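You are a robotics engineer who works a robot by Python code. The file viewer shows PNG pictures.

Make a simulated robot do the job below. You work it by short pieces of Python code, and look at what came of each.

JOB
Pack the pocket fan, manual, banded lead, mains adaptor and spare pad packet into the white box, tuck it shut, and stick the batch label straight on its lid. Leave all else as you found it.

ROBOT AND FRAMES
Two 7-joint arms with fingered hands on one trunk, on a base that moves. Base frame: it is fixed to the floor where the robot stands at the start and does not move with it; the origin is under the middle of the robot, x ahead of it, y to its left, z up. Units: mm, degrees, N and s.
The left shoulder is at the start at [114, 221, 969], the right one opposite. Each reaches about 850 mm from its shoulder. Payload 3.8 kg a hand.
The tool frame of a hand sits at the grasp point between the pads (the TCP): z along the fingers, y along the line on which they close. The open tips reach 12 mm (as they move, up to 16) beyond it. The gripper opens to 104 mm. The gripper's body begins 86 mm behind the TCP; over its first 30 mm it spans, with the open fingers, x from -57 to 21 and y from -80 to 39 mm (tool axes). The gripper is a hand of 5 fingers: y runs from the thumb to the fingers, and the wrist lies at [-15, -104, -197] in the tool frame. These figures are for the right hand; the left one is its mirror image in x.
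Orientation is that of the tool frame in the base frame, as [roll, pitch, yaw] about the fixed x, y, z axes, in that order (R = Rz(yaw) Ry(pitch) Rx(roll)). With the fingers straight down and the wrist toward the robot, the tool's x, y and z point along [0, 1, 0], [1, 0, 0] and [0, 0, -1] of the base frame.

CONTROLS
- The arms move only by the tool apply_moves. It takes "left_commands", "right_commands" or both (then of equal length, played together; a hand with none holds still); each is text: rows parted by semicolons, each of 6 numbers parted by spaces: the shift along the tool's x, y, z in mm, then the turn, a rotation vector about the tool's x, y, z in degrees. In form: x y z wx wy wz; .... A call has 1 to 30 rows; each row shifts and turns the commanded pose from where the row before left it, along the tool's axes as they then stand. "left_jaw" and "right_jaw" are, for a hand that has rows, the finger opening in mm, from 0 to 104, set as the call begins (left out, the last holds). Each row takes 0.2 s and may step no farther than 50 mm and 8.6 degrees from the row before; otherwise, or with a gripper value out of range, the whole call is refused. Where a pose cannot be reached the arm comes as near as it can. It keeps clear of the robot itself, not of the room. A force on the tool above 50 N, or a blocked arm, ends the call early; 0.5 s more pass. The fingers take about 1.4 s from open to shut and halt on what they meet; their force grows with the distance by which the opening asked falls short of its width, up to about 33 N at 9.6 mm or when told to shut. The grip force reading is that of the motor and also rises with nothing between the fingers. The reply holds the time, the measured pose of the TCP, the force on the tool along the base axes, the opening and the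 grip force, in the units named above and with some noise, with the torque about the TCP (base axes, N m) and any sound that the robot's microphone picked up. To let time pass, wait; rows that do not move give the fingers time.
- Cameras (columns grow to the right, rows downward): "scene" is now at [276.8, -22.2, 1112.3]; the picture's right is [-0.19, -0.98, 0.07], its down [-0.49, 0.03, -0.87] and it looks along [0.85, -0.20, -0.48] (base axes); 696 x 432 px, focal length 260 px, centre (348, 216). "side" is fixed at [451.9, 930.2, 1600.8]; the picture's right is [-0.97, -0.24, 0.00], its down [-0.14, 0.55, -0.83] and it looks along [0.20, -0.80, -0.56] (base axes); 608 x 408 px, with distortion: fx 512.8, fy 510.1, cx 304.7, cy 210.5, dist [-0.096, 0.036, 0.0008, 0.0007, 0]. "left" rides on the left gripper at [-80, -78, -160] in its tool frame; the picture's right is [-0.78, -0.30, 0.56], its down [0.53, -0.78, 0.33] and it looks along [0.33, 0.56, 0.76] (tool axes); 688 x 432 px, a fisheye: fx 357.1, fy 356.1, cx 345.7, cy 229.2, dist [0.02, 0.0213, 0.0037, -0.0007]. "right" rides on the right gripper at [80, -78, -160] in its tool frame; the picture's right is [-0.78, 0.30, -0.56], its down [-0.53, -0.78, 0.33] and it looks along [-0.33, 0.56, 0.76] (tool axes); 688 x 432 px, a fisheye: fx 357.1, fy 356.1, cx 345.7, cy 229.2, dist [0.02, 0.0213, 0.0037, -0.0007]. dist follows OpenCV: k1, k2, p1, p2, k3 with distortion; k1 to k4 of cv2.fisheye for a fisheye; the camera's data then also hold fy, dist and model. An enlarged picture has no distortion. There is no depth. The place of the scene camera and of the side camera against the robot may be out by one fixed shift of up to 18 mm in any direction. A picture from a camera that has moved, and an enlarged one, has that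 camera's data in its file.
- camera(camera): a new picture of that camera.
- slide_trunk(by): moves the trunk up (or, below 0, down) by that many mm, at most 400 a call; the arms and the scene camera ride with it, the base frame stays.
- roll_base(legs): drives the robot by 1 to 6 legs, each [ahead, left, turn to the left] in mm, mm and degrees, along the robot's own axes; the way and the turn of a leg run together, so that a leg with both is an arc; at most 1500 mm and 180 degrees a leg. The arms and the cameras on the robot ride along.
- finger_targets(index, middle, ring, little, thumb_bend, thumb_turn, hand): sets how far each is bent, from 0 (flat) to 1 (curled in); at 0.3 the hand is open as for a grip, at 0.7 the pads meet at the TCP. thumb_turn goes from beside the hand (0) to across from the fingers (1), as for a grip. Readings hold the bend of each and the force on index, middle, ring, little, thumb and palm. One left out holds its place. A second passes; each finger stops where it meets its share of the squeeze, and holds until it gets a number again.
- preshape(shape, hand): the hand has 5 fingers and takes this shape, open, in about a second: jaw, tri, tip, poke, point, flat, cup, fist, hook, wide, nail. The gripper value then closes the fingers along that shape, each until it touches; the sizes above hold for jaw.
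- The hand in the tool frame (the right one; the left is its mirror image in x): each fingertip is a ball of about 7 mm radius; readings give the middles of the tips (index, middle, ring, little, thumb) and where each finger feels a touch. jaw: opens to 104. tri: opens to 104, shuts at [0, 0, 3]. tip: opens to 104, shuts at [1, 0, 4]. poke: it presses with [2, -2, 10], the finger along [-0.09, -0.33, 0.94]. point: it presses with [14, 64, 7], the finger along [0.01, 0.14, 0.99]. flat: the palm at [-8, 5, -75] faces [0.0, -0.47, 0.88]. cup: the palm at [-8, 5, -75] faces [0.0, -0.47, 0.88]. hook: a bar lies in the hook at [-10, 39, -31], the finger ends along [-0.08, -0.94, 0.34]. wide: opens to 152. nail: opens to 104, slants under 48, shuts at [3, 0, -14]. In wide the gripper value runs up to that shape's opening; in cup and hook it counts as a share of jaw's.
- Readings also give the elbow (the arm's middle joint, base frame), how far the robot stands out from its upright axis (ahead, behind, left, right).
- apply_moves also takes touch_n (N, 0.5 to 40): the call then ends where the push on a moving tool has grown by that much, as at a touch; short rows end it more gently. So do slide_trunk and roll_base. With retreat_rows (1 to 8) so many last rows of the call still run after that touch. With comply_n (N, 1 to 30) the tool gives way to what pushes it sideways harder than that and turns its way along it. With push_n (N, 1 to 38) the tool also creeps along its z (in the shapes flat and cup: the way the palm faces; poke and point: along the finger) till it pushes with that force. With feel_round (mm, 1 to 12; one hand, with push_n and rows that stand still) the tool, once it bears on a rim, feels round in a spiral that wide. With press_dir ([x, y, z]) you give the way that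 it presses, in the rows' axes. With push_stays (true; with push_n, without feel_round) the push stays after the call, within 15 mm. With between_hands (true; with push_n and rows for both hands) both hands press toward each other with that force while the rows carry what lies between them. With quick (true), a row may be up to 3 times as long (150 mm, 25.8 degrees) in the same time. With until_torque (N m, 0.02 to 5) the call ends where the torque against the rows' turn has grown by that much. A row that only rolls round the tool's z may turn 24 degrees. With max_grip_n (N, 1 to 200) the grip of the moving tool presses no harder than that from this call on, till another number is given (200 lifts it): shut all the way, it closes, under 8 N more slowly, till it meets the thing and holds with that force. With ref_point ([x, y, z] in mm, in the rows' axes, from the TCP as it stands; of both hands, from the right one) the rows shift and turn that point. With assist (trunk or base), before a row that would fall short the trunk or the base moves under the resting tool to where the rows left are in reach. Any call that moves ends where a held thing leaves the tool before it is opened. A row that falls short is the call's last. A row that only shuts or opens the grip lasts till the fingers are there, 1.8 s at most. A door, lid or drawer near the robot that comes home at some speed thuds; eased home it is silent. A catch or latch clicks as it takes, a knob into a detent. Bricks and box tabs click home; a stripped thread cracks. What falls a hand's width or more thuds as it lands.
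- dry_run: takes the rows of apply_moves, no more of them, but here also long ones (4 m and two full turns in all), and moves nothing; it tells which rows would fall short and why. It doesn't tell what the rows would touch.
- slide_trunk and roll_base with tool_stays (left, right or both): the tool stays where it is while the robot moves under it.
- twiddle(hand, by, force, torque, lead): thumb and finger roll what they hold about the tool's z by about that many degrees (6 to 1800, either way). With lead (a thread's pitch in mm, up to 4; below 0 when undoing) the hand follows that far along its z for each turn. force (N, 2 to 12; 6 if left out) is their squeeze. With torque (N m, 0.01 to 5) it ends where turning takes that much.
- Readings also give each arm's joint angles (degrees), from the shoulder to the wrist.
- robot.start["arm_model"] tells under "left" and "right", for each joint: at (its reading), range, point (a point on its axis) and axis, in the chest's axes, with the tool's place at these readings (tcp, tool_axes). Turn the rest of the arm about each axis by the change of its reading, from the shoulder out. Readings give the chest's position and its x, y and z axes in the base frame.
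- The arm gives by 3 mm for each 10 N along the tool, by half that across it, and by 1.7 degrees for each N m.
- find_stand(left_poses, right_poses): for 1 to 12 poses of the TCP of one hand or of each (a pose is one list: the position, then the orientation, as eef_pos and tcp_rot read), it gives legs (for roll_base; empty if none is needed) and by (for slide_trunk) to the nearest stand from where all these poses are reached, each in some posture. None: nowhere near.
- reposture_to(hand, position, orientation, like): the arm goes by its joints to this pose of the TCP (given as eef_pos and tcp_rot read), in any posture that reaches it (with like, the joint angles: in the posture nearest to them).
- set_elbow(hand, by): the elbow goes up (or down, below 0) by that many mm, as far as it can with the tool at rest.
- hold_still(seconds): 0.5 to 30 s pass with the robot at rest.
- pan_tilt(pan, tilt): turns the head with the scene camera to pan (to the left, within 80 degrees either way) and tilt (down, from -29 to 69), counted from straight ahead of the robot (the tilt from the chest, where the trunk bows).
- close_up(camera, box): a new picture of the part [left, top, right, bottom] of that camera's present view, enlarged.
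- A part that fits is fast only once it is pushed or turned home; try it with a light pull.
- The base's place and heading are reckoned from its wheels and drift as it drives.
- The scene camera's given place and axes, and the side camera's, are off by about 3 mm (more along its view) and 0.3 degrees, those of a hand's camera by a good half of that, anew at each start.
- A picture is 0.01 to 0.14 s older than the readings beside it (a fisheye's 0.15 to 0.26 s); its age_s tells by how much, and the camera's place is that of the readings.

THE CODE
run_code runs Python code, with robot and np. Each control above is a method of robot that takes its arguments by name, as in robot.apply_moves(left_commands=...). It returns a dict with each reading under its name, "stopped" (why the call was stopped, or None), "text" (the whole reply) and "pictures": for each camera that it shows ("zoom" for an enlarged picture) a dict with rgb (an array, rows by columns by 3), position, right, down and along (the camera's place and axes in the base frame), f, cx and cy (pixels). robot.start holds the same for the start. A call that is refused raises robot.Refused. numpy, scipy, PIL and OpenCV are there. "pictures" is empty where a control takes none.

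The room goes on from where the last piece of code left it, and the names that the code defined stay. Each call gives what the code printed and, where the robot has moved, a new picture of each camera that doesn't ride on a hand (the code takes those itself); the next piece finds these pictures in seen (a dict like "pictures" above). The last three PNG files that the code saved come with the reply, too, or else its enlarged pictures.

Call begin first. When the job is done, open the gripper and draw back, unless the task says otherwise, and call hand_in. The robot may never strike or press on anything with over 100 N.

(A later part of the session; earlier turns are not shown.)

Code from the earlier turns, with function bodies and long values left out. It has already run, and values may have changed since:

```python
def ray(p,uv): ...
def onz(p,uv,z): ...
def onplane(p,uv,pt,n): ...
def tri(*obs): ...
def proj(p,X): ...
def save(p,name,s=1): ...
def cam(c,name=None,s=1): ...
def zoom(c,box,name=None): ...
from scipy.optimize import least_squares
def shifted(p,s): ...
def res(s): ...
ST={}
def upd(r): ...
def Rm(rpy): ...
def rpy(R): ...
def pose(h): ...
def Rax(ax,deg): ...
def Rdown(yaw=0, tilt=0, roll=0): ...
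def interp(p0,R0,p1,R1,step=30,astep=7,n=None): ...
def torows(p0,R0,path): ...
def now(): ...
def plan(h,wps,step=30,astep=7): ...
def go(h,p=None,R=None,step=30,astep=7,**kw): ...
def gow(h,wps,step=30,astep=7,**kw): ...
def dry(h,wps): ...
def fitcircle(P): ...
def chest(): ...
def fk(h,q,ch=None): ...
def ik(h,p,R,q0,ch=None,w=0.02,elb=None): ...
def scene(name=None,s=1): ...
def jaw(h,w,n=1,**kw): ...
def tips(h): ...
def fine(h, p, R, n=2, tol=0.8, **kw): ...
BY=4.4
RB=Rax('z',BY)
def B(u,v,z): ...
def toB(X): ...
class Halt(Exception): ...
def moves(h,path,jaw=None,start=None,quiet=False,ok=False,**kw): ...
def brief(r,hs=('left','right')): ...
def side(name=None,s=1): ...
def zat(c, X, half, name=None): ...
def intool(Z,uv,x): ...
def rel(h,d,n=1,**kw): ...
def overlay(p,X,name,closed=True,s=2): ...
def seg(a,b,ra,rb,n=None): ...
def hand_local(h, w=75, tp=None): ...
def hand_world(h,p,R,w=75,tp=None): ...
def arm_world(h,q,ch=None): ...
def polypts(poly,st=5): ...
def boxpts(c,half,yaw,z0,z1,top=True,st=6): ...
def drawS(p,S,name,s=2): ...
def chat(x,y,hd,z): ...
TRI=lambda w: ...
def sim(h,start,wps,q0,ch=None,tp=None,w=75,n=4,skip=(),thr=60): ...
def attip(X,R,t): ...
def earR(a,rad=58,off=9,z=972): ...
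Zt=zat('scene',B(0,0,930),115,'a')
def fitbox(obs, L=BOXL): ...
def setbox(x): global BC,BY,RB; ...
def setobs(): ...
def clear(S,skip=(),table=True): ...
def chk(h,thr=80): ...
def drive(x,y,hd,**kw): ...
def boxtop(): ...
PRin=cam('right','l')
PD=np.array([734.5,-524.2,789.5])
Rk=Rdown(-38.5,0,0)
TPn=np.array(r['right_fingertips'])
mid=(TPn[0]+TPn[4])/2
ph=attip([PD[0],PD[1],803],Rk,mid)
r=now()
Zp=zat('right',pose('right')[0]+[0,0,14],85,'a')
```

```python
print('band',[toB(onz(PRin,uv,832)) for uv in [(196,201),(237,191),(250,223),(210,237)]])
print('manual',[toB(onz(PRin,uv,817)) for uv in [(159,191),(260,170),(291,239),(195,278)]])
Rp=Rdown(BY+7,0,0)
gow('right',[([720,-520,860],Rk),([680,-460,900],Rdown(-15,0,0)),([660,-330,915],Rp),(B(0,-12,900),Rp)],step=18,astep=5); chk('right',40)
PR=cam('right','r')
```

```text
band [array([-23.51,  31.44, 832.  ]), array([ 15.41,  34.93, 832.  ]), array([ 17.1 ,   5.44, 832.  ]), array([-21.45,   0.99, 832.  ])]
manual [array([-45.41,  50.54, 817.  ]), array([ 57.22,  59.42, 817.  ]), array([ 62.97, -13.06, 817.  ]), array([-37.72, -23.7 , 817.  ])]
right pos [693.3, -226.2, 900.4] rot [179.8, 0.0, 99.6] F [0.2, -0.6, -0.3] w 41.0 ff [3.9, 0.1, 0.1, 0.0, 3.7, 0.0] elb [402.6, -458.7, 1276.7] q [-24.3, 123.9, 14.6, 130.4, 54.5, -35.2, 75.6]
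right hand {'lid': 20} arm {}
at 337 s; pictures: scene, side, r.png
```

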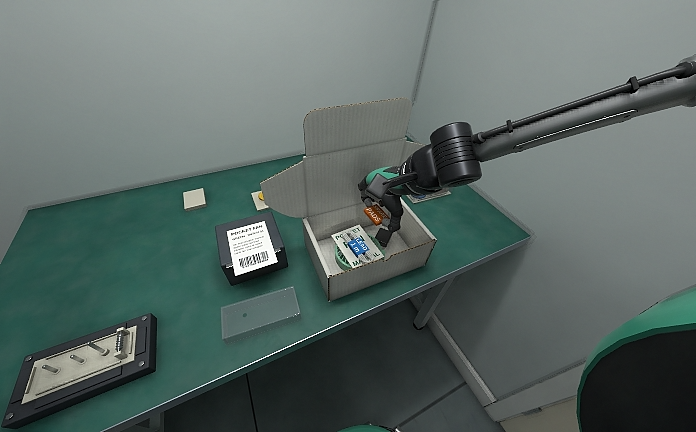

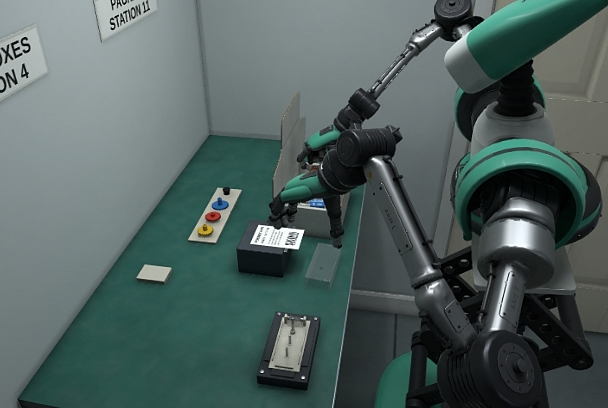

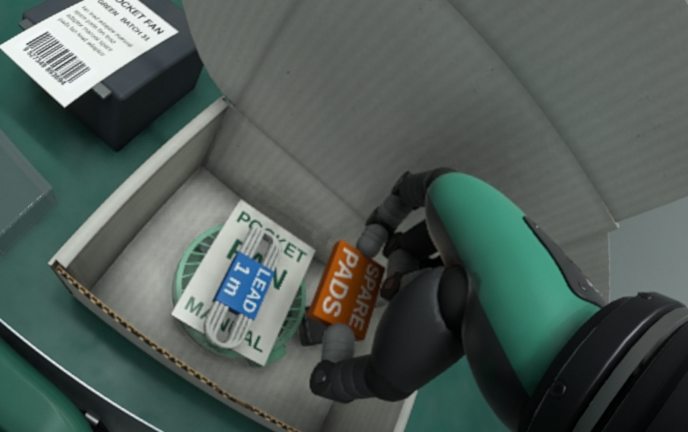

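```python
Rp=Rdown(BY+6,0,0)
go('right',B(6,-14.5,840),Rp,step=8,touch_n=2.5); now(); fine('right',B(6,-14.5,832),Rp,n=1); print(toB(ST['right_eef_pos'])); chk('right',30)
r=go('right',B(6,-14.5,805),Rp,step=2,touch_n=1.5,ok=True); r=now(); print(toB(ST['right_eef_pos']),r['right_mean force'])
PR=cam('right','r'); zat('scene',B(0,-10,830),40,'a');
```

```text
right pos [701.2, -231.1, 838.2] rot [-180.0, 0.5, 99.1] F [-0.7, -0.3, -0.8] w 40.7 ff [3.9, 0.0, 0.0, 0.0, 3.8, 0.1] elb [431.6, -460.1, 1238.8] q [-41.1, 123.2, 21.0, 125.1, 40.1, -35.2, 84.4]
right at [700.4, -228.0, 832.2] [-179.9, -0.2, 98.5] F [-0.3, -0.1, -0.6]
[  6.04 -13.6  832.2 ]
right hand {'lid': 12, 'box': 10, 'in': 13} arm {}
right pos [701.3, -229.3, 807.9] rot [-180.0, -0.2, 98.5] F [-0.3, 0.5, 0.7] w 41.4 ff [4.5, 0.1, 0.0, 0.0, 4.3, 0.1] elb [442.5, -456.0, 1222.7] q [-49.3, 123.1, 24.4, 122.5, 33.6, -35.1, 89.1]
  >> stopped in row 14 (right hand): the force on the tool changed by as much as was asked; the commanded pose now lies on the row's line, as far along as the tool got
[  6.88 -14.94 807.9 ] [-0.29, -0.29, 1.23]
at 345 s; pictures: scene, side, r.png, a.png
```

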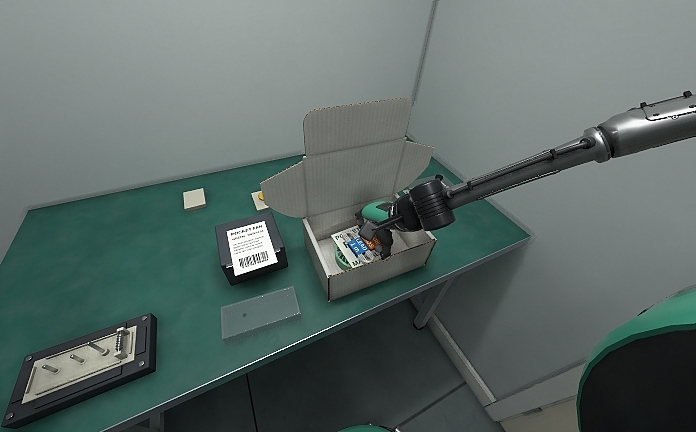

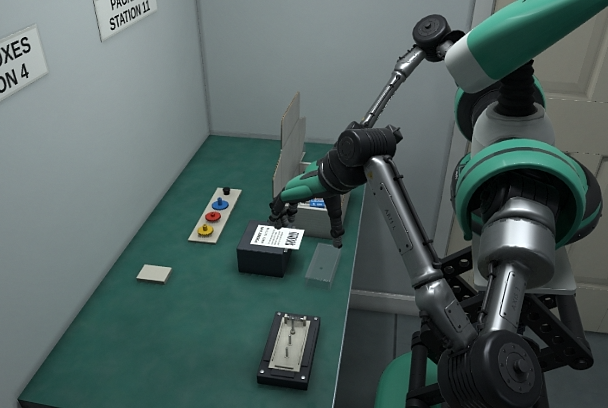

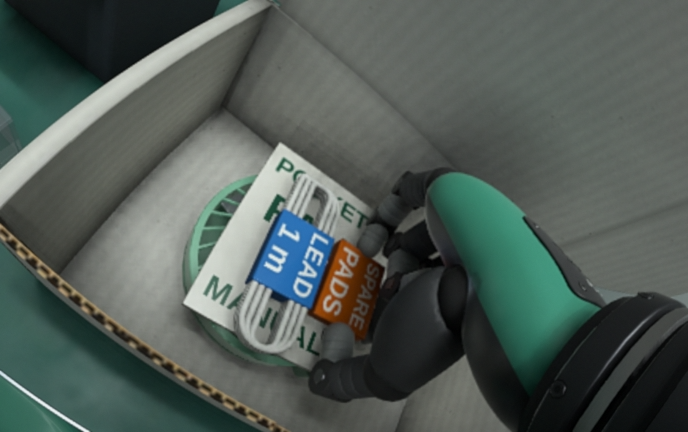

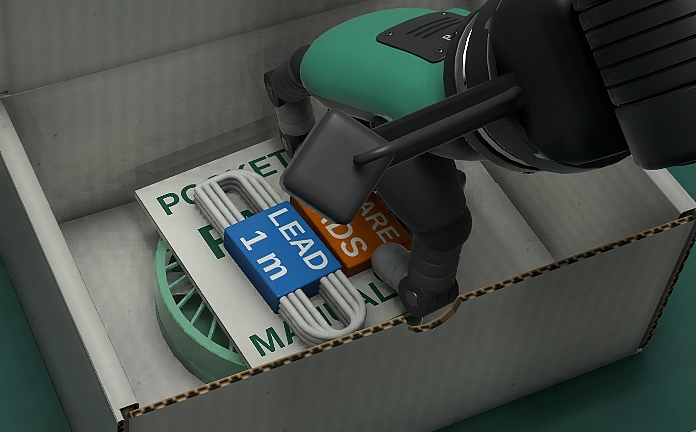

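```python
rel('right',RB@np.array([0,2,1.0]),1)
r=jaw('right',50,4); brief(r,'right')
go('right',B(5,-13,860),Rp,step=6,touch_n=2.5)
gow('right',[(B(0,-13,900),Rp),(B(-40,-60,960),Rdown(20,0,0))],step=15)
PR=cam('right','r'); zat('right',B(0,-10,820),130,'a');
```

```text
right pos [698.8, -228.6, 809.6] rot [-180.0, -0.2, 98.6] F [0.1, -0.9, -0.8] w 41.4 ff [3.9, 0.0, 0.0, 0.0, 3.8, 0.0] elb [442.8, -453.3, 1221.1] q [-49.3, 123.2, 24.6, 122.8, 33.6, -35.4, 89.2]
right pos [701.8, -227.8, 810.0] rot [180.0, -0.3, 98.4] F [0.6, -1.0, 2.6] w 49.8 ff [2.0, 0.0, 0.0, 0.1, 0.0, 0.0] elb [441.0, -457.0, 1220.8] q [-49.1, 123.1, 24.6, 122.9, 33.7, -35.4, 89.2]
right pos [697.3, -226.9, 860.7] rot [-179.9, -0.3, 98.4] F [-0.4, -0.4, -0.4] w 50.4 ff [0.0, 0.0, 0.0, 0.0, 0.1, 0.0] elb [419.5, -458.2, 1250.1] q [-35.9, 122.5, 19.7, 127.3, 45.5, -36.0, 81.3]
right pos [656.1, -276.0, 958.2] rot [179.7, 0.1, 110.1] F [-0.1, -0.1, -0.3] w 50.4 ff [0.0, 0.0, 0.1, 0.0, 0.0, 0.0] elb [307.0, -464.9, 1309.9] q [10.9, 123.8, -13.9, 133.9, 89.7, -25.4, 29.5]
at 352 s; pictures: scene, side, r.png, a.png
```

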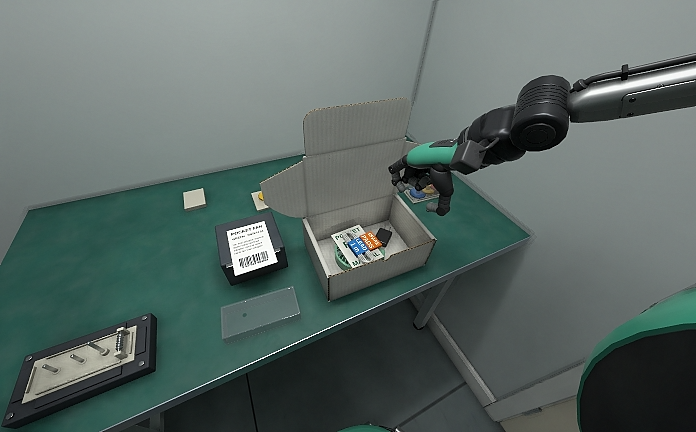

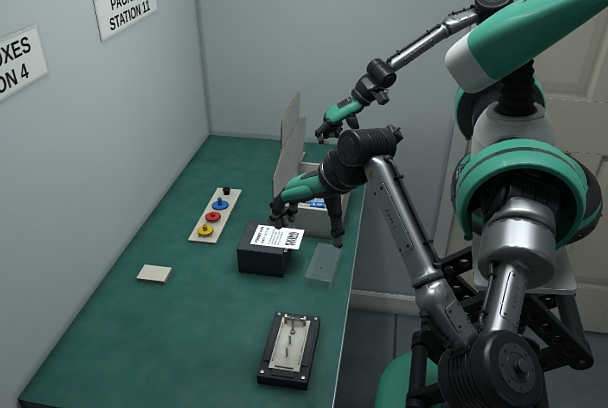

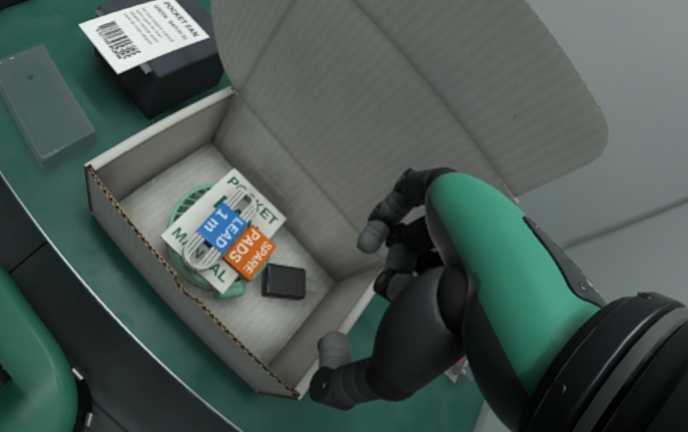

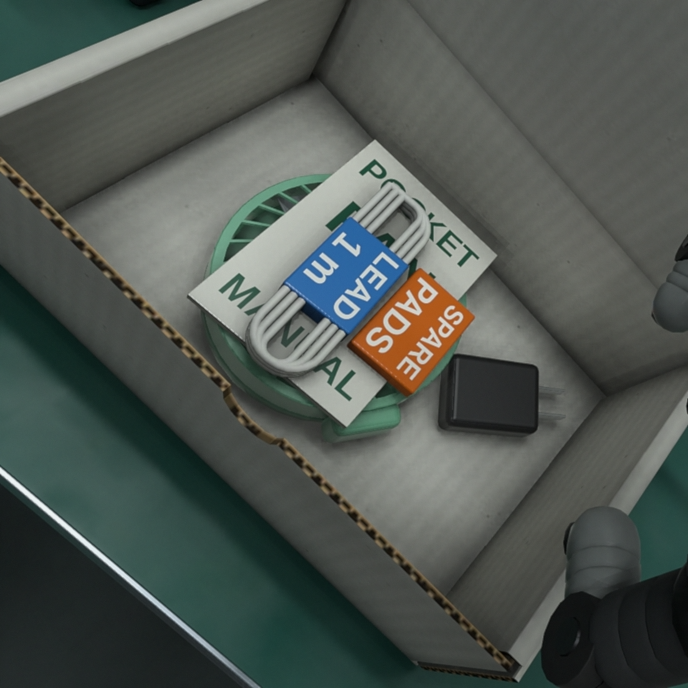

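```python
Zt2=Zt
for n,uv,v in (('lidL',(228,126),104),('lidR',(420,94),-104)): print(n,toB(onplane(Zt,uv,B(0,v,0),RB[:,1])))
print('earR',toB(onz(Zt,(474,111),987)))
go('right',[630,-390,1060],Rdown(10,0,0))
r=upd(robot.preshape(shape='jaw',hand='right')); r=jaw('right',58,4,max_grip_n=15); TPR=np.array(r['right_fingertips']); print(TPR)
r=upd(robot.preshape(shape='jaw',hand='left')); r=jaw('left',36,5,max_grip_n=10); print(r['left_fingertips'])
Rh=Rdown(BY-90,0,0); ph=B(-38,110.7,860)
wp=[([640,80,1000],Rdown(-55,0,0)),(ph+[0,0,50],Rh),(ph,Rh)]
sim('left',pose('left'),wp,ST['left_joint angles'],tp=ST['left_fingertips'],thr=40)
gow('left',wp[:2],step=25,astep=6); now(); fine('left',ph+[0,0,40],Rh,n=1)
PL=cam('left'); overlay(PL,boxtop(),'l')
```

```text
lidL [  71.78  104.   1016.95]
lidR [  68.04 -104.   1016.72]
earR [  59.7  -178.47  987.  ]
right pos [629.4, -389.5, 1060.1] rot [179.8, 0.3, 100.3] F [0.6, 0.8, 0.0] w 50.4 ff [0.0, 0.0, 0.0, 0.0, 0.0, 0.1] elb [205.7, -456.8, 1306.0] q [43.5, 129.0, -33.2, 125.6, 119.8, -42.3, 0.6]
[[  5.5  36.4   4.4]
 [-10.9  35.7   4.8]
 [-26.9  37.8  -0.7]
 [-43.1  37.9 -12. ]
 [  0.  -37.2   3.3]]
[[-6.1, 25.1, 3.5], [10.5, 25.1, 4.2], [27.1, 26.3, -0.4], [43.5, 27.9, -11.7], [-0.2, -25.5, 3.0]]
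[ 640.   80. 1000.] err 0.0 q [ 54.  41. -33. 129.  70. -90.   9.] elb [ 457.  406. 1007.] {}
[ 651. -106.  910.] err 0.0 q [ 59.  13. -55.  99.  66. -81. -20.] elb [514. 266. 982.] {'h.box': 32}
[ 651. -106.  860.] err 0.0 q [ 55.  14. -58.  97.  63. -76. -23.] elb [499. 271. 964.] {'h.box': 13}
left pos [652.8, -105.0, 908.4] rot [-179.7, -0.1, 2.5] F [0.9, 0.0, -0.3] w 35.9 ff [0.0, 0.0, 0.0, 0.1, 0.0, 0.0] elb [521.2, 276.4, 994.9] q [62.5, 15.0, -58.7, 99.7, 69.0, -77.8, -18.7]
left at [649.4, -106.2, 901.6] [179.7, 0.1, 2.5] F [0.0, 0.3, -0.1]
at 365 s; pictures: scene, side, l.png
```

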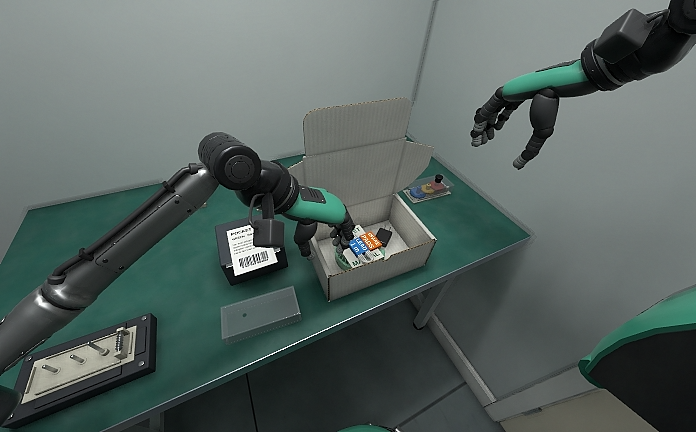

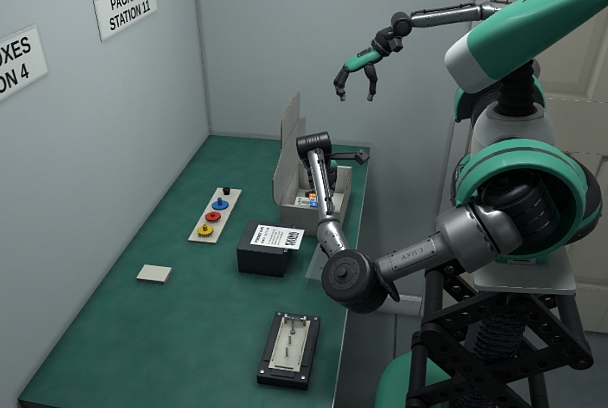

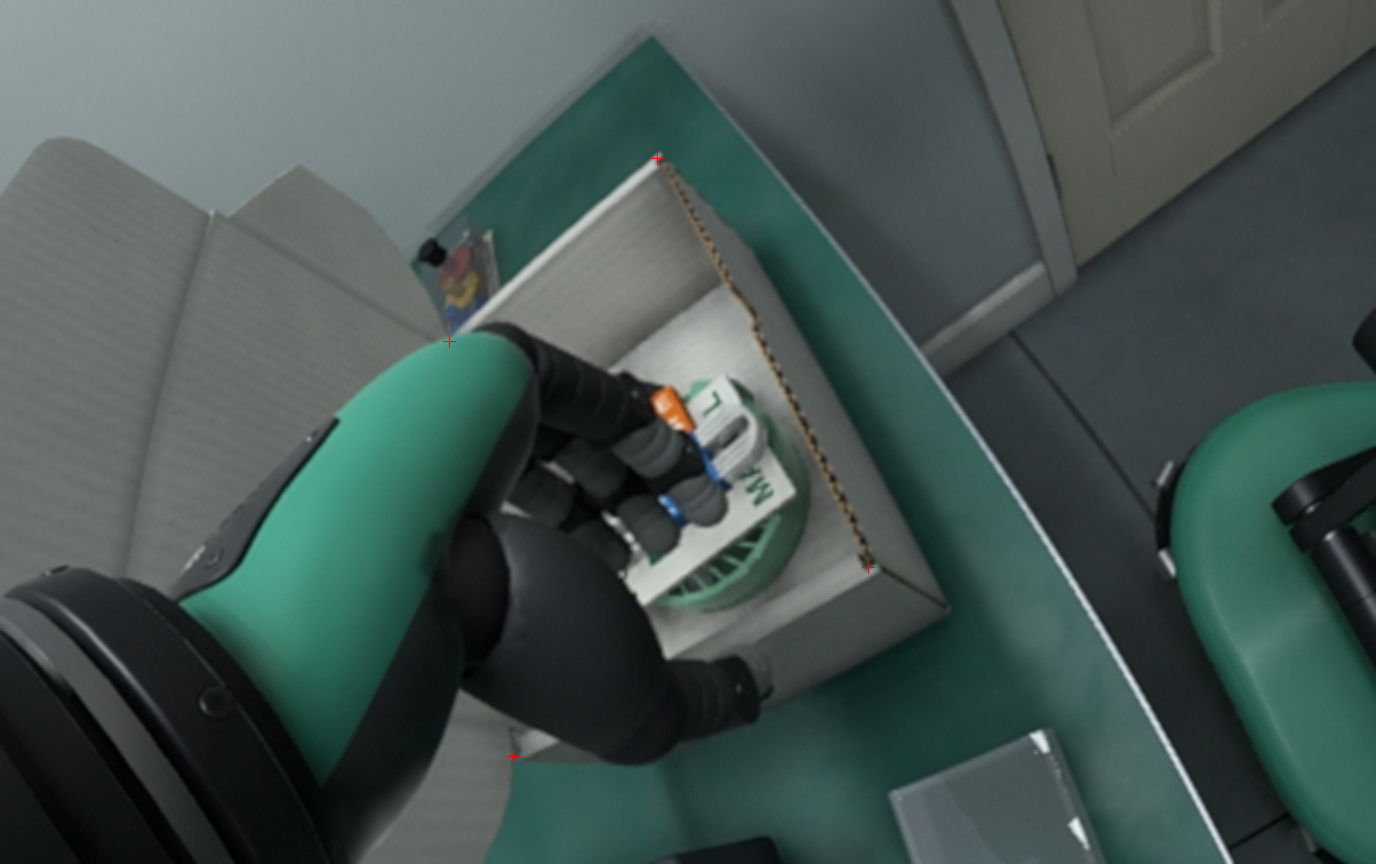

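```python
go('left',ph,Rh,step=8,touch_n=3)
r=jaw('left',0,6,max_grip_n=10); brief(r,'left'); print(toB(r['left_eef_pos']))
Re=Rdown(BY,0)
UH=75.5
def earR(a,rad=66,off=9,z=952):
    az=np.radians(-90-a); return B(UH+rad*np.cos(az)-off*np.sin(az), -104+rad*np.sin(az)+off*np.cos(az), z)
wp=[(attip(B(20,-172,1040),Re,TPR[0]),Re),(attip(B(100,-172,1030),Re,TPR[0]),Re),(attip(B(100,-171,952),Re,TPR[0]),Re)]
sim('right',pose('right'),wp,ST['right_joint angles'],tp=TPR,thr=40)
gow('right',wp[:2]); go('right',*wp[2],step=10,touch_n=3)
for a0,a1 in ((0,24),(28,50)):
    moves('right',[(attip(earR(a),Re,TPR[0]),Re) for a in np.arange(a0,a1+1,3.5)])
    r=now(); print(r['right_mean force'],r['left_mean force'],r['right_finger forces'],toB(tips('right')[0]))
cam('right','r'); zat('scene',B(30,-60,950),80,'a'); zat('side',B(40,-60,950),75,'b');
```

```text
left pos [650.0, -105.4, 859.4] rot [-179.8, -0.2, 2.5] F [-0.2, 0.0, 0.5] w 35.9 ff [0.2, 0.1, 0.0, 0.0, 0.0, 0.0] elb [508.0, 277.9, 974.4] q [58.1, 15.7, -61.5, 97.8, 65.7, -72.9, -21.8]
left pos [649.5, -106.4, 858.5] rot [-179.7, -0.2, 2.5] F [-0.2, 0.2, 0.3] w 4.6 ff [3.6, 2.0, 3.1, 1.6, 10.4, 0.0] elb [508.0, 277.9, 974.4] q [58.0, 15.7, -61.5, 98.0, 65.6, -72.9, -21.7]
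[-39.27 110.19 858.5 ]
[ 685. -393. 1044.] err 0.0 q [ 24. 127. -20. 119. 112. -37.  16.] elb [ 265. -458. 1320.] {}
[ 765. -389. 1034.] err 0.0 q [ -3. 127.   1. 103. 114. -36.  16.] elb [ 346. -452. 1316.] {'h.lid': 28}
[ 765. -388.  956.] err 0.0 q [-12. 128.  -2. 105. 107. -23.  23.] elb [ 374. -448. 1308.] {'h.lid': 13}
right pos [763.1, -389.6, 1033.8] rot [-179.3, -0.1, 92.3] F [0.7, 0.7, 0.6] w 58.4 ff [0.0, 0.0, 0.1, 0.0, 0.0, 0.1] elb [345.3, -458.7, 1308.1] q [-2.9, 125.0, 2.2, 103.0, 112.2, -38.4, 16.6]
right pos [767.5, -388.2, 957.1] rot [179.4, -0.1, 92.6] F [0.5, 0.3, 0.4] w 58.4 ff [0.1, 0.0, 0.0, 0.1, 0.1, 0.1] elb [371.0, -456.6, 1301.3] q [-11.9, 125.9, -1.2, 105.3, 103.3, -24.7, 24.6]
right pos [724.3, -388.3, 957.4] rot [-180.0, 0.3, 92.5] F [0.7, -1.0, 0.2] w 58.7 ff [1.6, 0.1, 0.0, 0.1, 0.0, 0.1] elb [336.3, -454.9, 1317.3] q [0.5, 127.6, -13.2, 115.0, 99.4, -22.9, 28.6]
[1.67, -1.01, -0.11] [-1.55, -0.22, 0.97] [1.7, 0.1, 0.0, 0.1, 0.0, 0.0] [  56.92 -169.01  953.01]
right pos [694.6, -374.6, 955.3] rot [179.9, -0.2, 92.6] F [1.5, -2.0, -0.7] w 58.3 ff [2.1, 0.0, 0.0, 0.1, 0.1, 0.0] elb [318.1, -444.6, 1330.9] q [6.4, 130.7, -19.3, 122.1, 95.5, -19.9, 34.1]
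[1.58, -1.58, -0.47] [-1.47, 1.59, 1.73] [1.9, 0.0, 0.1, 0.0, 0.0, 0.0] [  29.87 -153.79  951.88]
at 380 s; pictures: scene, side, r.png, a.png, b.png
```

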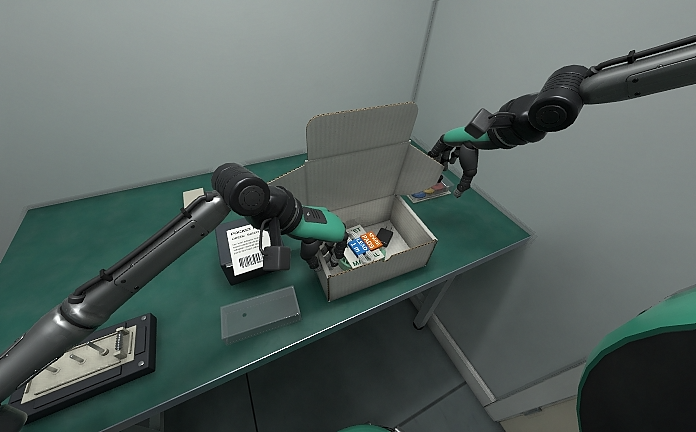

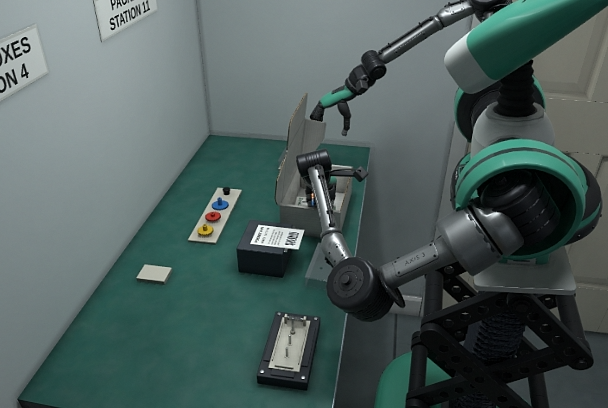

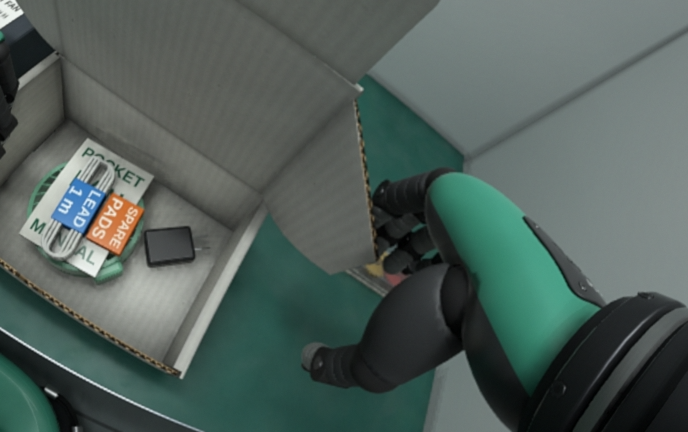

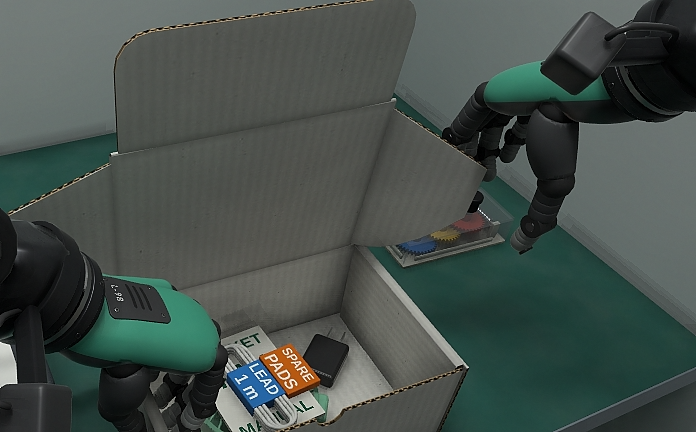

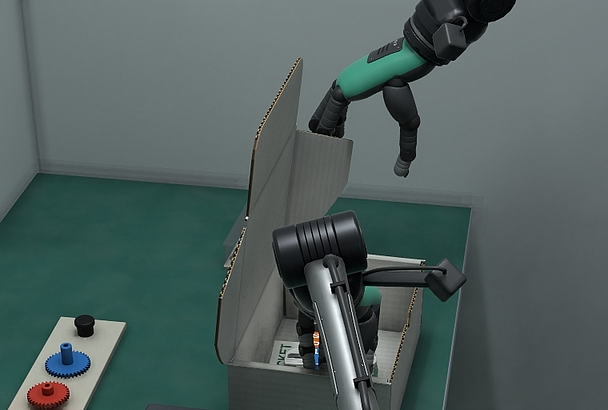

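```python
moves('right',[(attip(earR(a),Re,TPR[0]),Re) for a in np.arange(53,101,3.5)])
r=now(); print(r['right_mean force'],r['left_mean force'],r['right_finger forces'],toB(tips('right')[0]))
Zs1=zat('scene',B(30,-60,950),80,'a')
moves('right',[(attip(earR(a,off=14),Re,TPR[0]),Re) for a in np.arange(95,44,-5)])
r=now(); print(r['right_mean force'],r['left_mean force'],r['right_finger forces'],toB(tips('right')[0]))
Zs2=zat('scene',B(30,-60,950),80,'b'); PR=cam('right','r')
```

```text
right pos [671.3, -325.0, 956.5] rot [179.9, -0.3, 92.6] F [0.5, -1.0, 0.7] w 57.6 ff [1.6, 0.0, 0.0, 0.0, 0.0, 0.0] elb [306.5, -452.3, 1325.0] q [9.7, 129.0, -16.7, 131.5, 78.6, -25.8, 53.9]
[0.71, -2.07, 0.46] [-0.83, 1.64, 1.03] [1.4, 0.0, 0.0, 0.0, 0.0, 0.1] [   8.53 -103.45  952.08]
right pos [703.3, -380.7, 957.8] rot [-179.8, 0.1, 92.7] F [-0.2, -0.6, -0.7] w 58.2 ff [0.1, 0.1, 0.0, 0.1, 0.0, 0.0] elb [314.2, -465.6, 1307.7] q [7.6, 123.9, -17.2, 119.5, 92.8, -26.4, 32.3]
[-0.19, -0.05, -0.28] [-0.87, 1.22, 0.33] [0.0, 0.0, 0.0, 0.0, 0.1, 0.0] [  37.56 -159.92  953.36]
at 387 s; pictures: scene, side, a.png, b.png, r.png
```

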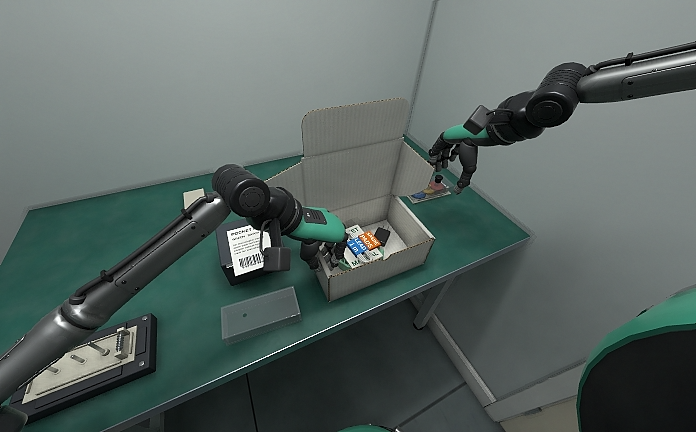

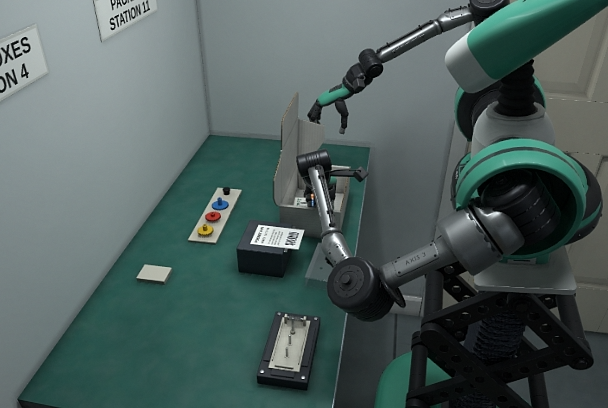

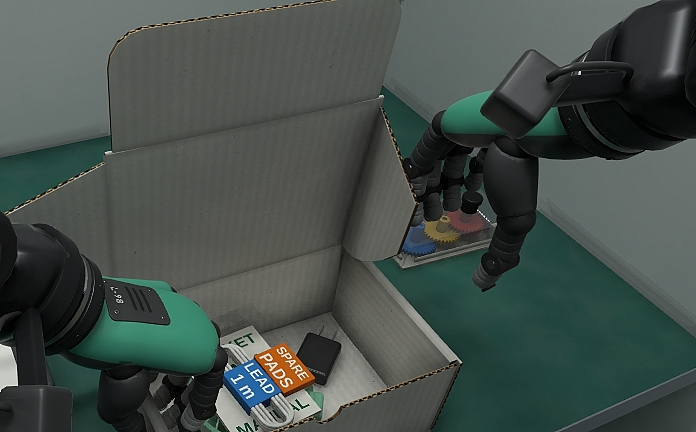

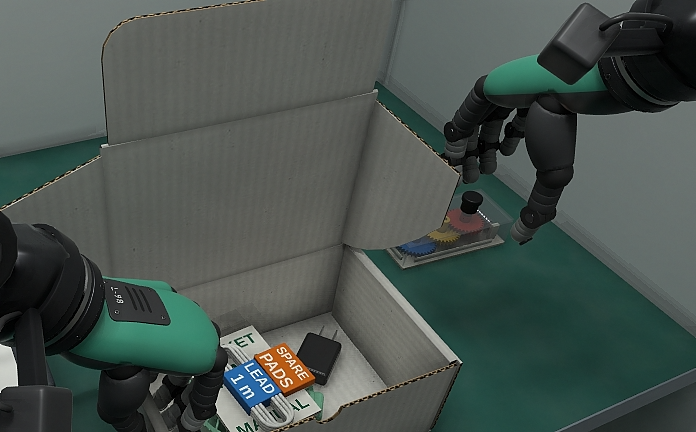

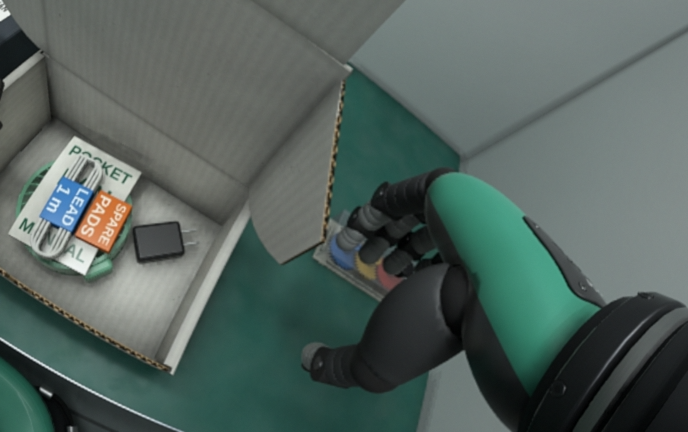

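```python
def ang(c,t): d=toB(t)-toB(c); return np.degrees(np.arctan2(-d[0],-d[1])),np.hypot(d[0],d[1])
c1=onz(Zs1,(383,96),1020); t1=onz(Zs1,(417,201),987); print(toB(c1),toB(t1),ang(c1,t1))
c2,e=tri((Zs2,(376,90)),(PR,(352,67))); t2,e2=tri((Zs2,(459,174)),(PR,(324,241))); print(toB(c2),e,toB(t2),e2,ang(c2,t2))
print(toB(onz(Zs2,(462,363),872)),toB(onz(Zs2,(360,249),872)),toB(onz(PR,(173,374),872)),toB(onz(PR,(39,52),872)),toB(onz(Zs2,(103,145),1020)))
```

```text
[  71.7   -98.77 1020.  ] [ -8.23 -82.84 987.  ] (np.float64(101.26891611483664), np.float64(81.49974090573706))
[  83.04 -100.37 1018.24] [0.3, 0.3] [  11.32 -136.47  981.8 ] [2.1, 2.1] (np.float64(63.285797423064345), np.float64(80.2850612613431))
[ -70.31 -114.5   872.  ] [  69.91 -110.43  872.  ] [ -71.72 -116.74  872.  ] [ 73.71 117.36 872.  ] [  75.95  108.28 1020.  ]
at 387 s; pictures: none, as the robot has not moved
```

```python
x,e=fitbox([(Zs2,1,(462,363)),(PR,1,(173,374)),(PR,3,(39,52))]); print(x,e); setbox(x); setobs()
Re=Rdown(BY,0)
moves('right',[(attip(earR(a),Re,TPR[0]),Re) for a in np.arange(52,123,3.5)])
r=now(); print(r['right_mean force'],r['left_mean force'],r['right_finger forces'],toB(tips('right')[0]))
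Zs1=zat('scene',B(30,-60,950),80,'a'); PR=cam('right','r')
```

```text
[ 695.57 -213.15    4.31] 1.437111841802076
right pos [679.8, -294.7, 957.1] rot [179.5, -0.4, 94.3] F [-1.2, -0.5, 0.8] w 58.2 ff [1.5, 0.0, 0.0, 0.0, 0.1, 0.1] elb [327.1, -458.7, 1318.0] q [4.0, 127.1, -8.4, 131.8, 74.7, -29.2, 59.0]
[-0.28, -1.19, 0.38] [-0.79, 0.07, 0.47] [1.5, 0.1, 0.1, 0.1, 0.1, 0.0] [ 14.06 -74.42 952.96]
at 392 s; pictures: scene, side, a.png, r.png
```

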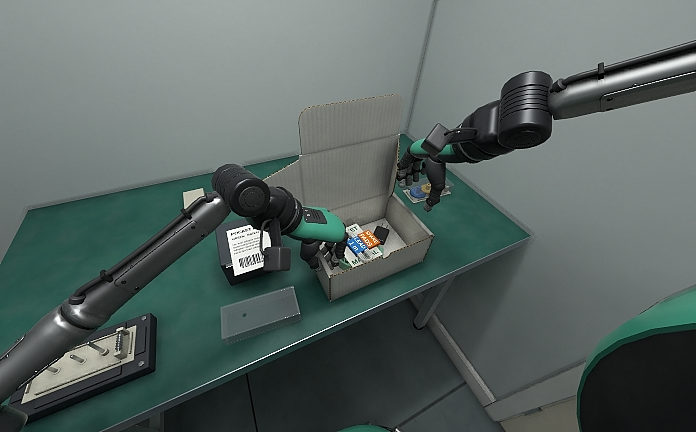

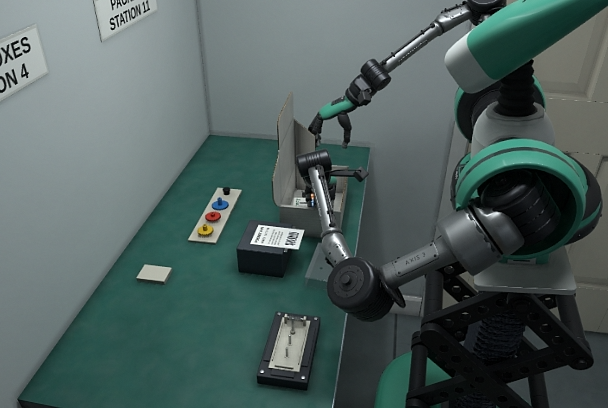

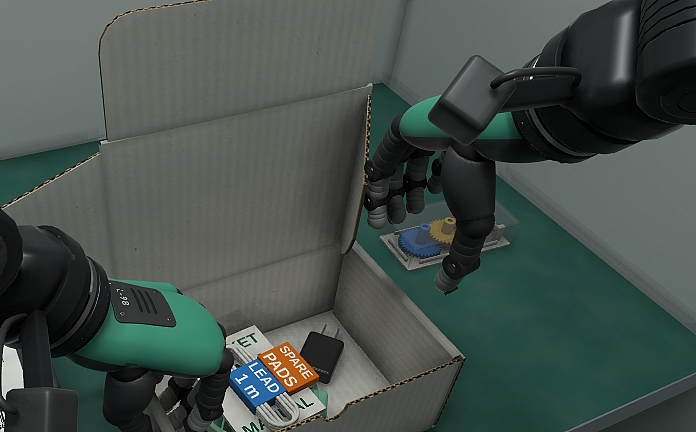

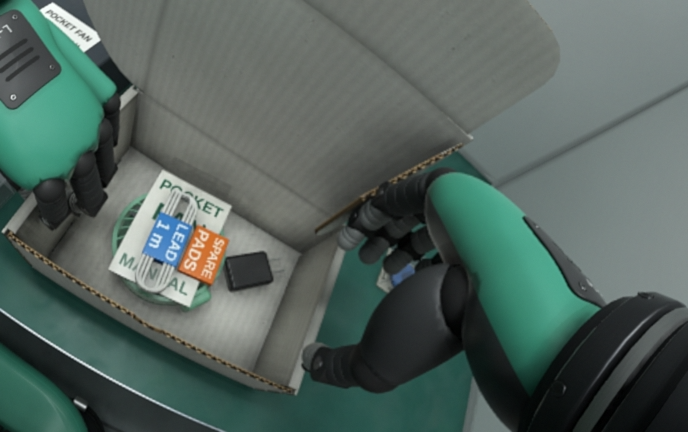

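```python
c1=onz(PR,(470,140),1020); t1=onz(PR,(361,198),987); print(toB(c1),toB(t1),ang(c1,t1))
moves('right',[(attip(earR(a,off=14),Re,TPR[0]),Re) for a in np.arange(118,64,-5)])
r=now(); print(r['right_mean force'],r['left_mean force'],r['right_finger forces'],toB(tips('right')[0]))
Zs2=zat('scene',B(30,-60,950),80,'b'); PR=cam('right','r')
```

```text
[  81.91 -100.16 1020.  ] [ 17.05 -58.86 987.  ] (np.float64(122.49319720594609), np.float64(76.89307957279978))
right pos [690.8, -362.0, 955.9] rot [-179.6, 0.3, 94.5] F [-0.2, 0.6, -0.4] w 58.1 ff [0.0, 0.0, 0.1, 0.0, 0.1, 0.0] elb [312.7, -459.0, 1317.0] q [8.5, 127.0, -17.9, 123.6, 91.4, -24.5, 35.5]
[-0.04, 0.22, -0.28] [-1.53, -0.58, -0.05] [0.0, 0.0, 0.0, 0.1, 0.1, 0.0] [  19.74 -142.1   951.58]
at 395 s; pictures: scene, side, b.png, r.png
```

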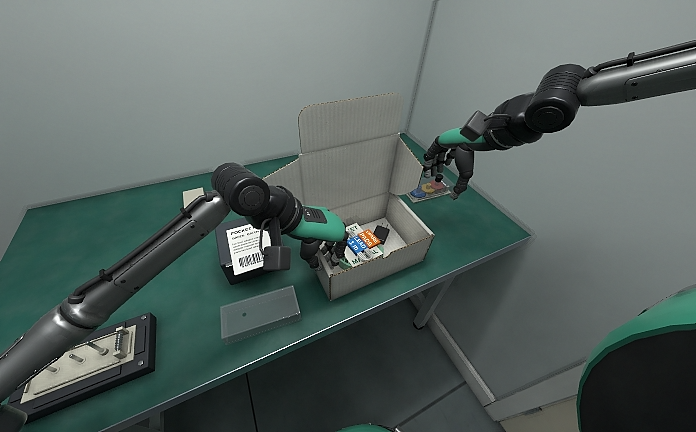

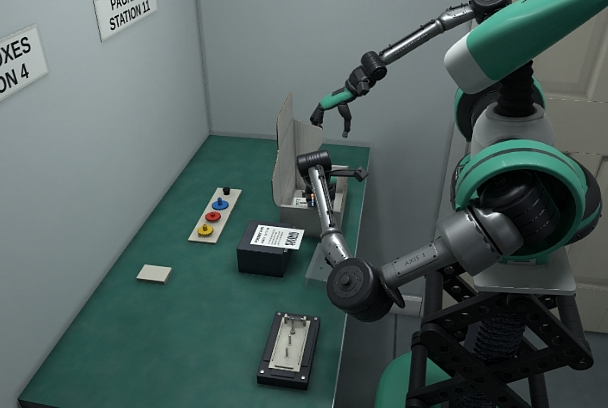

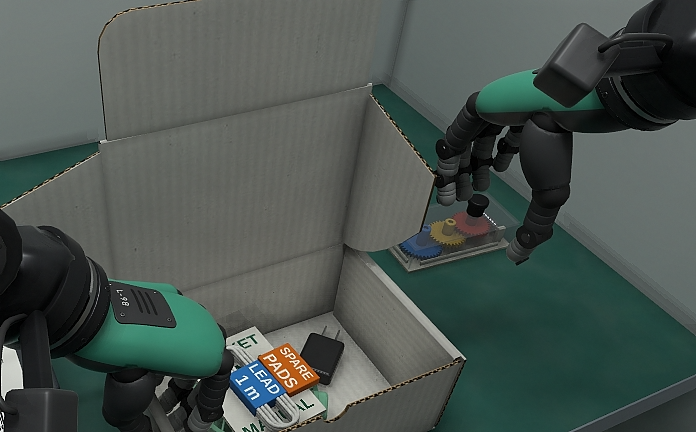

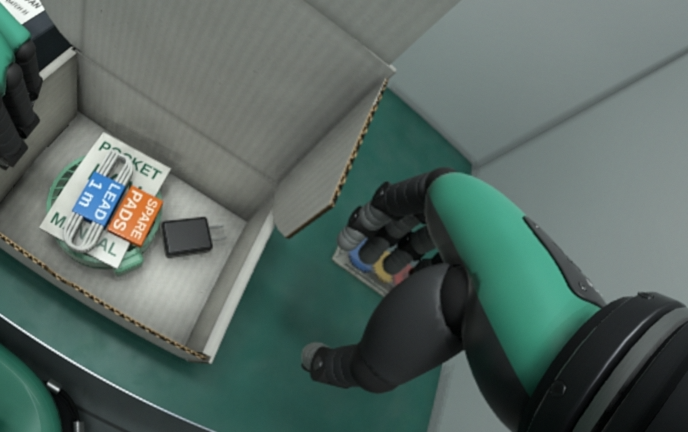

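```python
c2,e=tri((Zs2,(371,85)),(PR,(393,69))); t2,e2=tri((Zs2,(436,177)),(PR,(333,204))); print(toB(c2),e,toB(t2),e2,ang(c2,t2))
print(toB(onz(PR,(393,69),1020)),toB(onz(PR,(333,204),987)),toB(onz(PR,(290,236),940)))
UH=80
moves('right',[(attip(earR(a),Re,TPR[0]),Re) for a in np.arange(72,139.1,3.5)])
r=now(); print(r['right_mean force'],r['left_mean force'],r['right_finger forces'],toB(tips('right')[0]))
PR1_=cam('right','l')
moves('right',[(attip(earR(a,off=14),Re,TPR[0]),Re) for a in np.arange(134,68,-5)])
Zs2=zat('scene',B(30,-60,950),80,'b'); PR=cam('right','r')
```

```text
[  90.95 -103.17 1016.65] [0.9, 0.9] [  11.03 -114.34  983.82] [1.3, 1.3] (np.float64(82.04697656946527), np.float64(80.69511435860566))
[  82.89 -101.55 1020.  ] [   6.99 -113.35  987.  ] [   6.33 -113.71  940.  ]
right pos [691.1, -280.0, 955.5] rot [179.6, 0.0, 94.7] F [-0.3, -0.8, 0.9] w 58.2 ff [1.3, 0.0, 0.0, 0.1, 0.1, 0.1] elb [348.0, -449.7, 1323.5] q [-2.4, 128.2, -1.8, 130.3, 73.4, -30.0, 62.6]
[0.18, -1.09, 0.55] [-0.64, -0.3, 0.65] [1.4, 0.0, 0.0, 0.0, 0.0, 0.1] [ 26.21 -59.98 951.35]
right pos [695.8, -358.7, 956.8] rot [-179.8, 0.1, 94.1] F [0.0, -0.2, 0.2] w 58.1 ff [0.0, 0.0, 0.1, 0.1, 0.1, 0.0] elb [314.7, -459.2, 1314.8] q [7.2, 125.9, -16.2, 123.0, 90.4, -25.4, 36.6]
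at 403 s; pictures: scene, side, l.png, b.png, r.png
```

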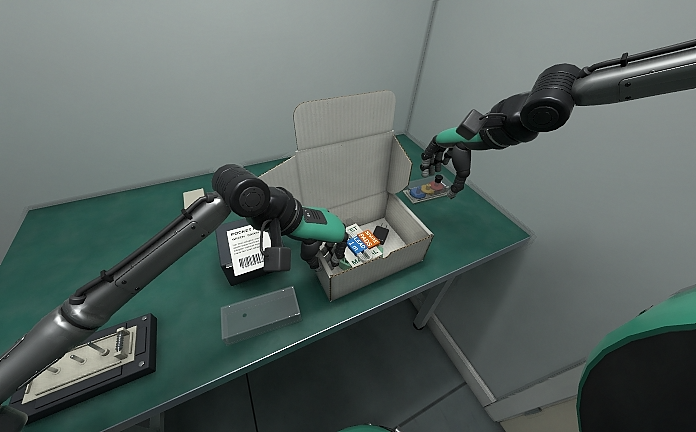

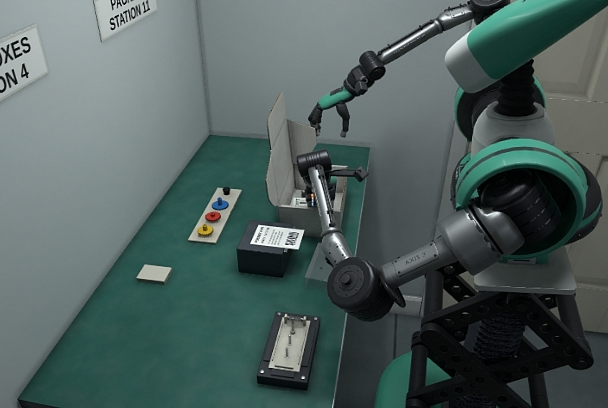

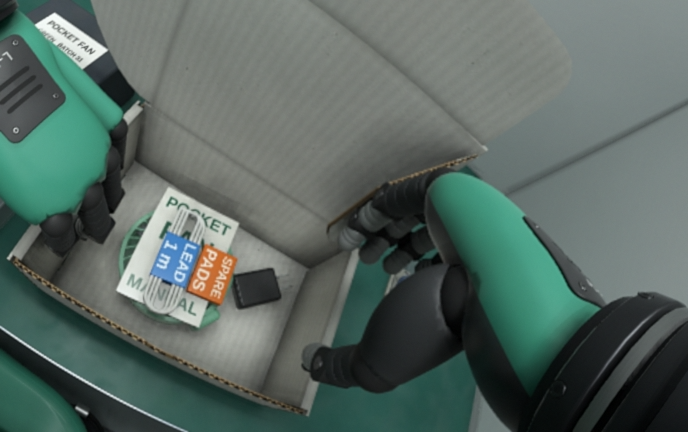

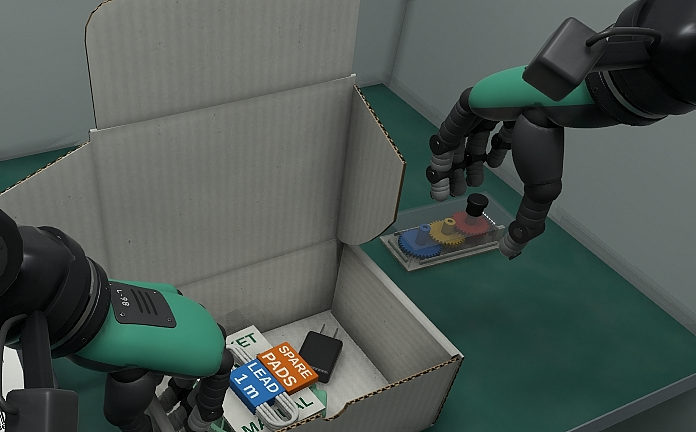

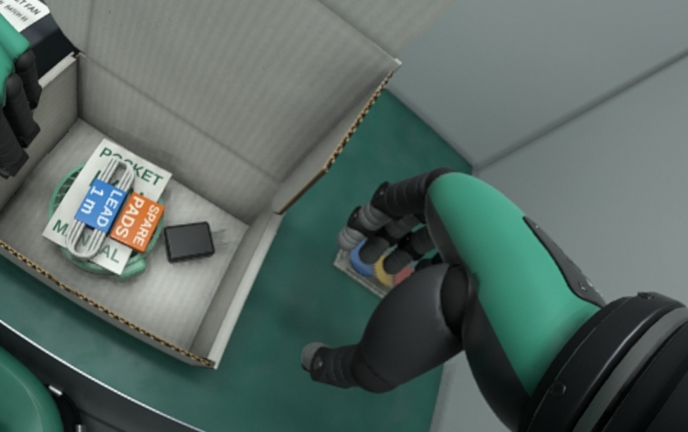

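```python
def lidpt(s,v,phi):   # s: distance from hinge, phi: opening angle (0 shut, 90 upright)
    a=np.radians(phi); return B(75.5-s*np.cos(a),v,872.5+s*np.sin(a))
def lidR(phi):  # columns: along the lid, +v, inner normal (box frame)
    a=np.radians(phi); return np.array([[-np.cos(a),0,np.sin(a)],[0,1,0],[-np.sin(a),0,-np.cos(a)]]).T
def earpt(sd,s,r,th,phi,off=0):  # sd=+1 left, -1 right; off: distance from the outer face side
    t=np.radians(th); l=np.array([s,sd*(103+r*np.cos(t)+off*np.sin(t)),r*np.sin(t)-off*np.cos(t)])
    return B(*(lidR(phi)@l+[75.5,0,872.5]))
def tuckpt(r,v,th,phi,off=0):
    t=np.radians(th); l=np.array([147.5+r*np.cos(t)+off*np.sin(t),v,r*np.sin(t)-off*np.cos(t)])
    return B(*(lidR(phi)@l+[75.5,0,872.5]))
def fitlid(obs,x0):
    # obs: (picture, name, uv); x: phi, thR, thL, tuck
    def P(n,x):
        return {'cR':lambda:lidpt(147.5,-104,x[0]),'cL':lambda:lidpt(147.5,104,x[0]),'eR':lambda:earpt(-1,114.5,79.5,x[1],x[0]),'eL':lambda:earpt(1,114.5,79.5,x[2],x[0]),
                'tR':lambda:tuckpt(80,-86,x[3],x[0]),'tL':lambda:tuckpt(80,86,x[3],x[0])}[n]()
    def f(x):
        out=list(0.01*(x-x0))
        for p,n,uv in obs:
            o,d=ray(p,uv); out+=list((np.eye(3)-np.outer(d,d))@(P(n,x)-o))
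        return out
    x0=np.array(x0,float); s=least_squares(f,x0); return s.x,np.abs(s.fun[4:]).max()
x,e=fitbox([(Zs2,1,(464,357)),(PR,1,(216,368)),(PR,3,(72,53))]); print(x,e); setbox(x)
print(fitlid([(Zs2,'cR',(354,75)),(Zs2,'cL',(89,131)),(Zs2,'eR',(405,163)),(PR,'cR',(401,63)),(PR,'eR',(326,171))],[100,90,0,0]))
```

```text
[ 702.95 -213.55    5.71] 1.0834569971076338
(array([98.53, 95.87,  0.  ,  0.  ]), np.float64(3.7034332562734926))
at 403 s; pictures: none, as the robot has not moved
```

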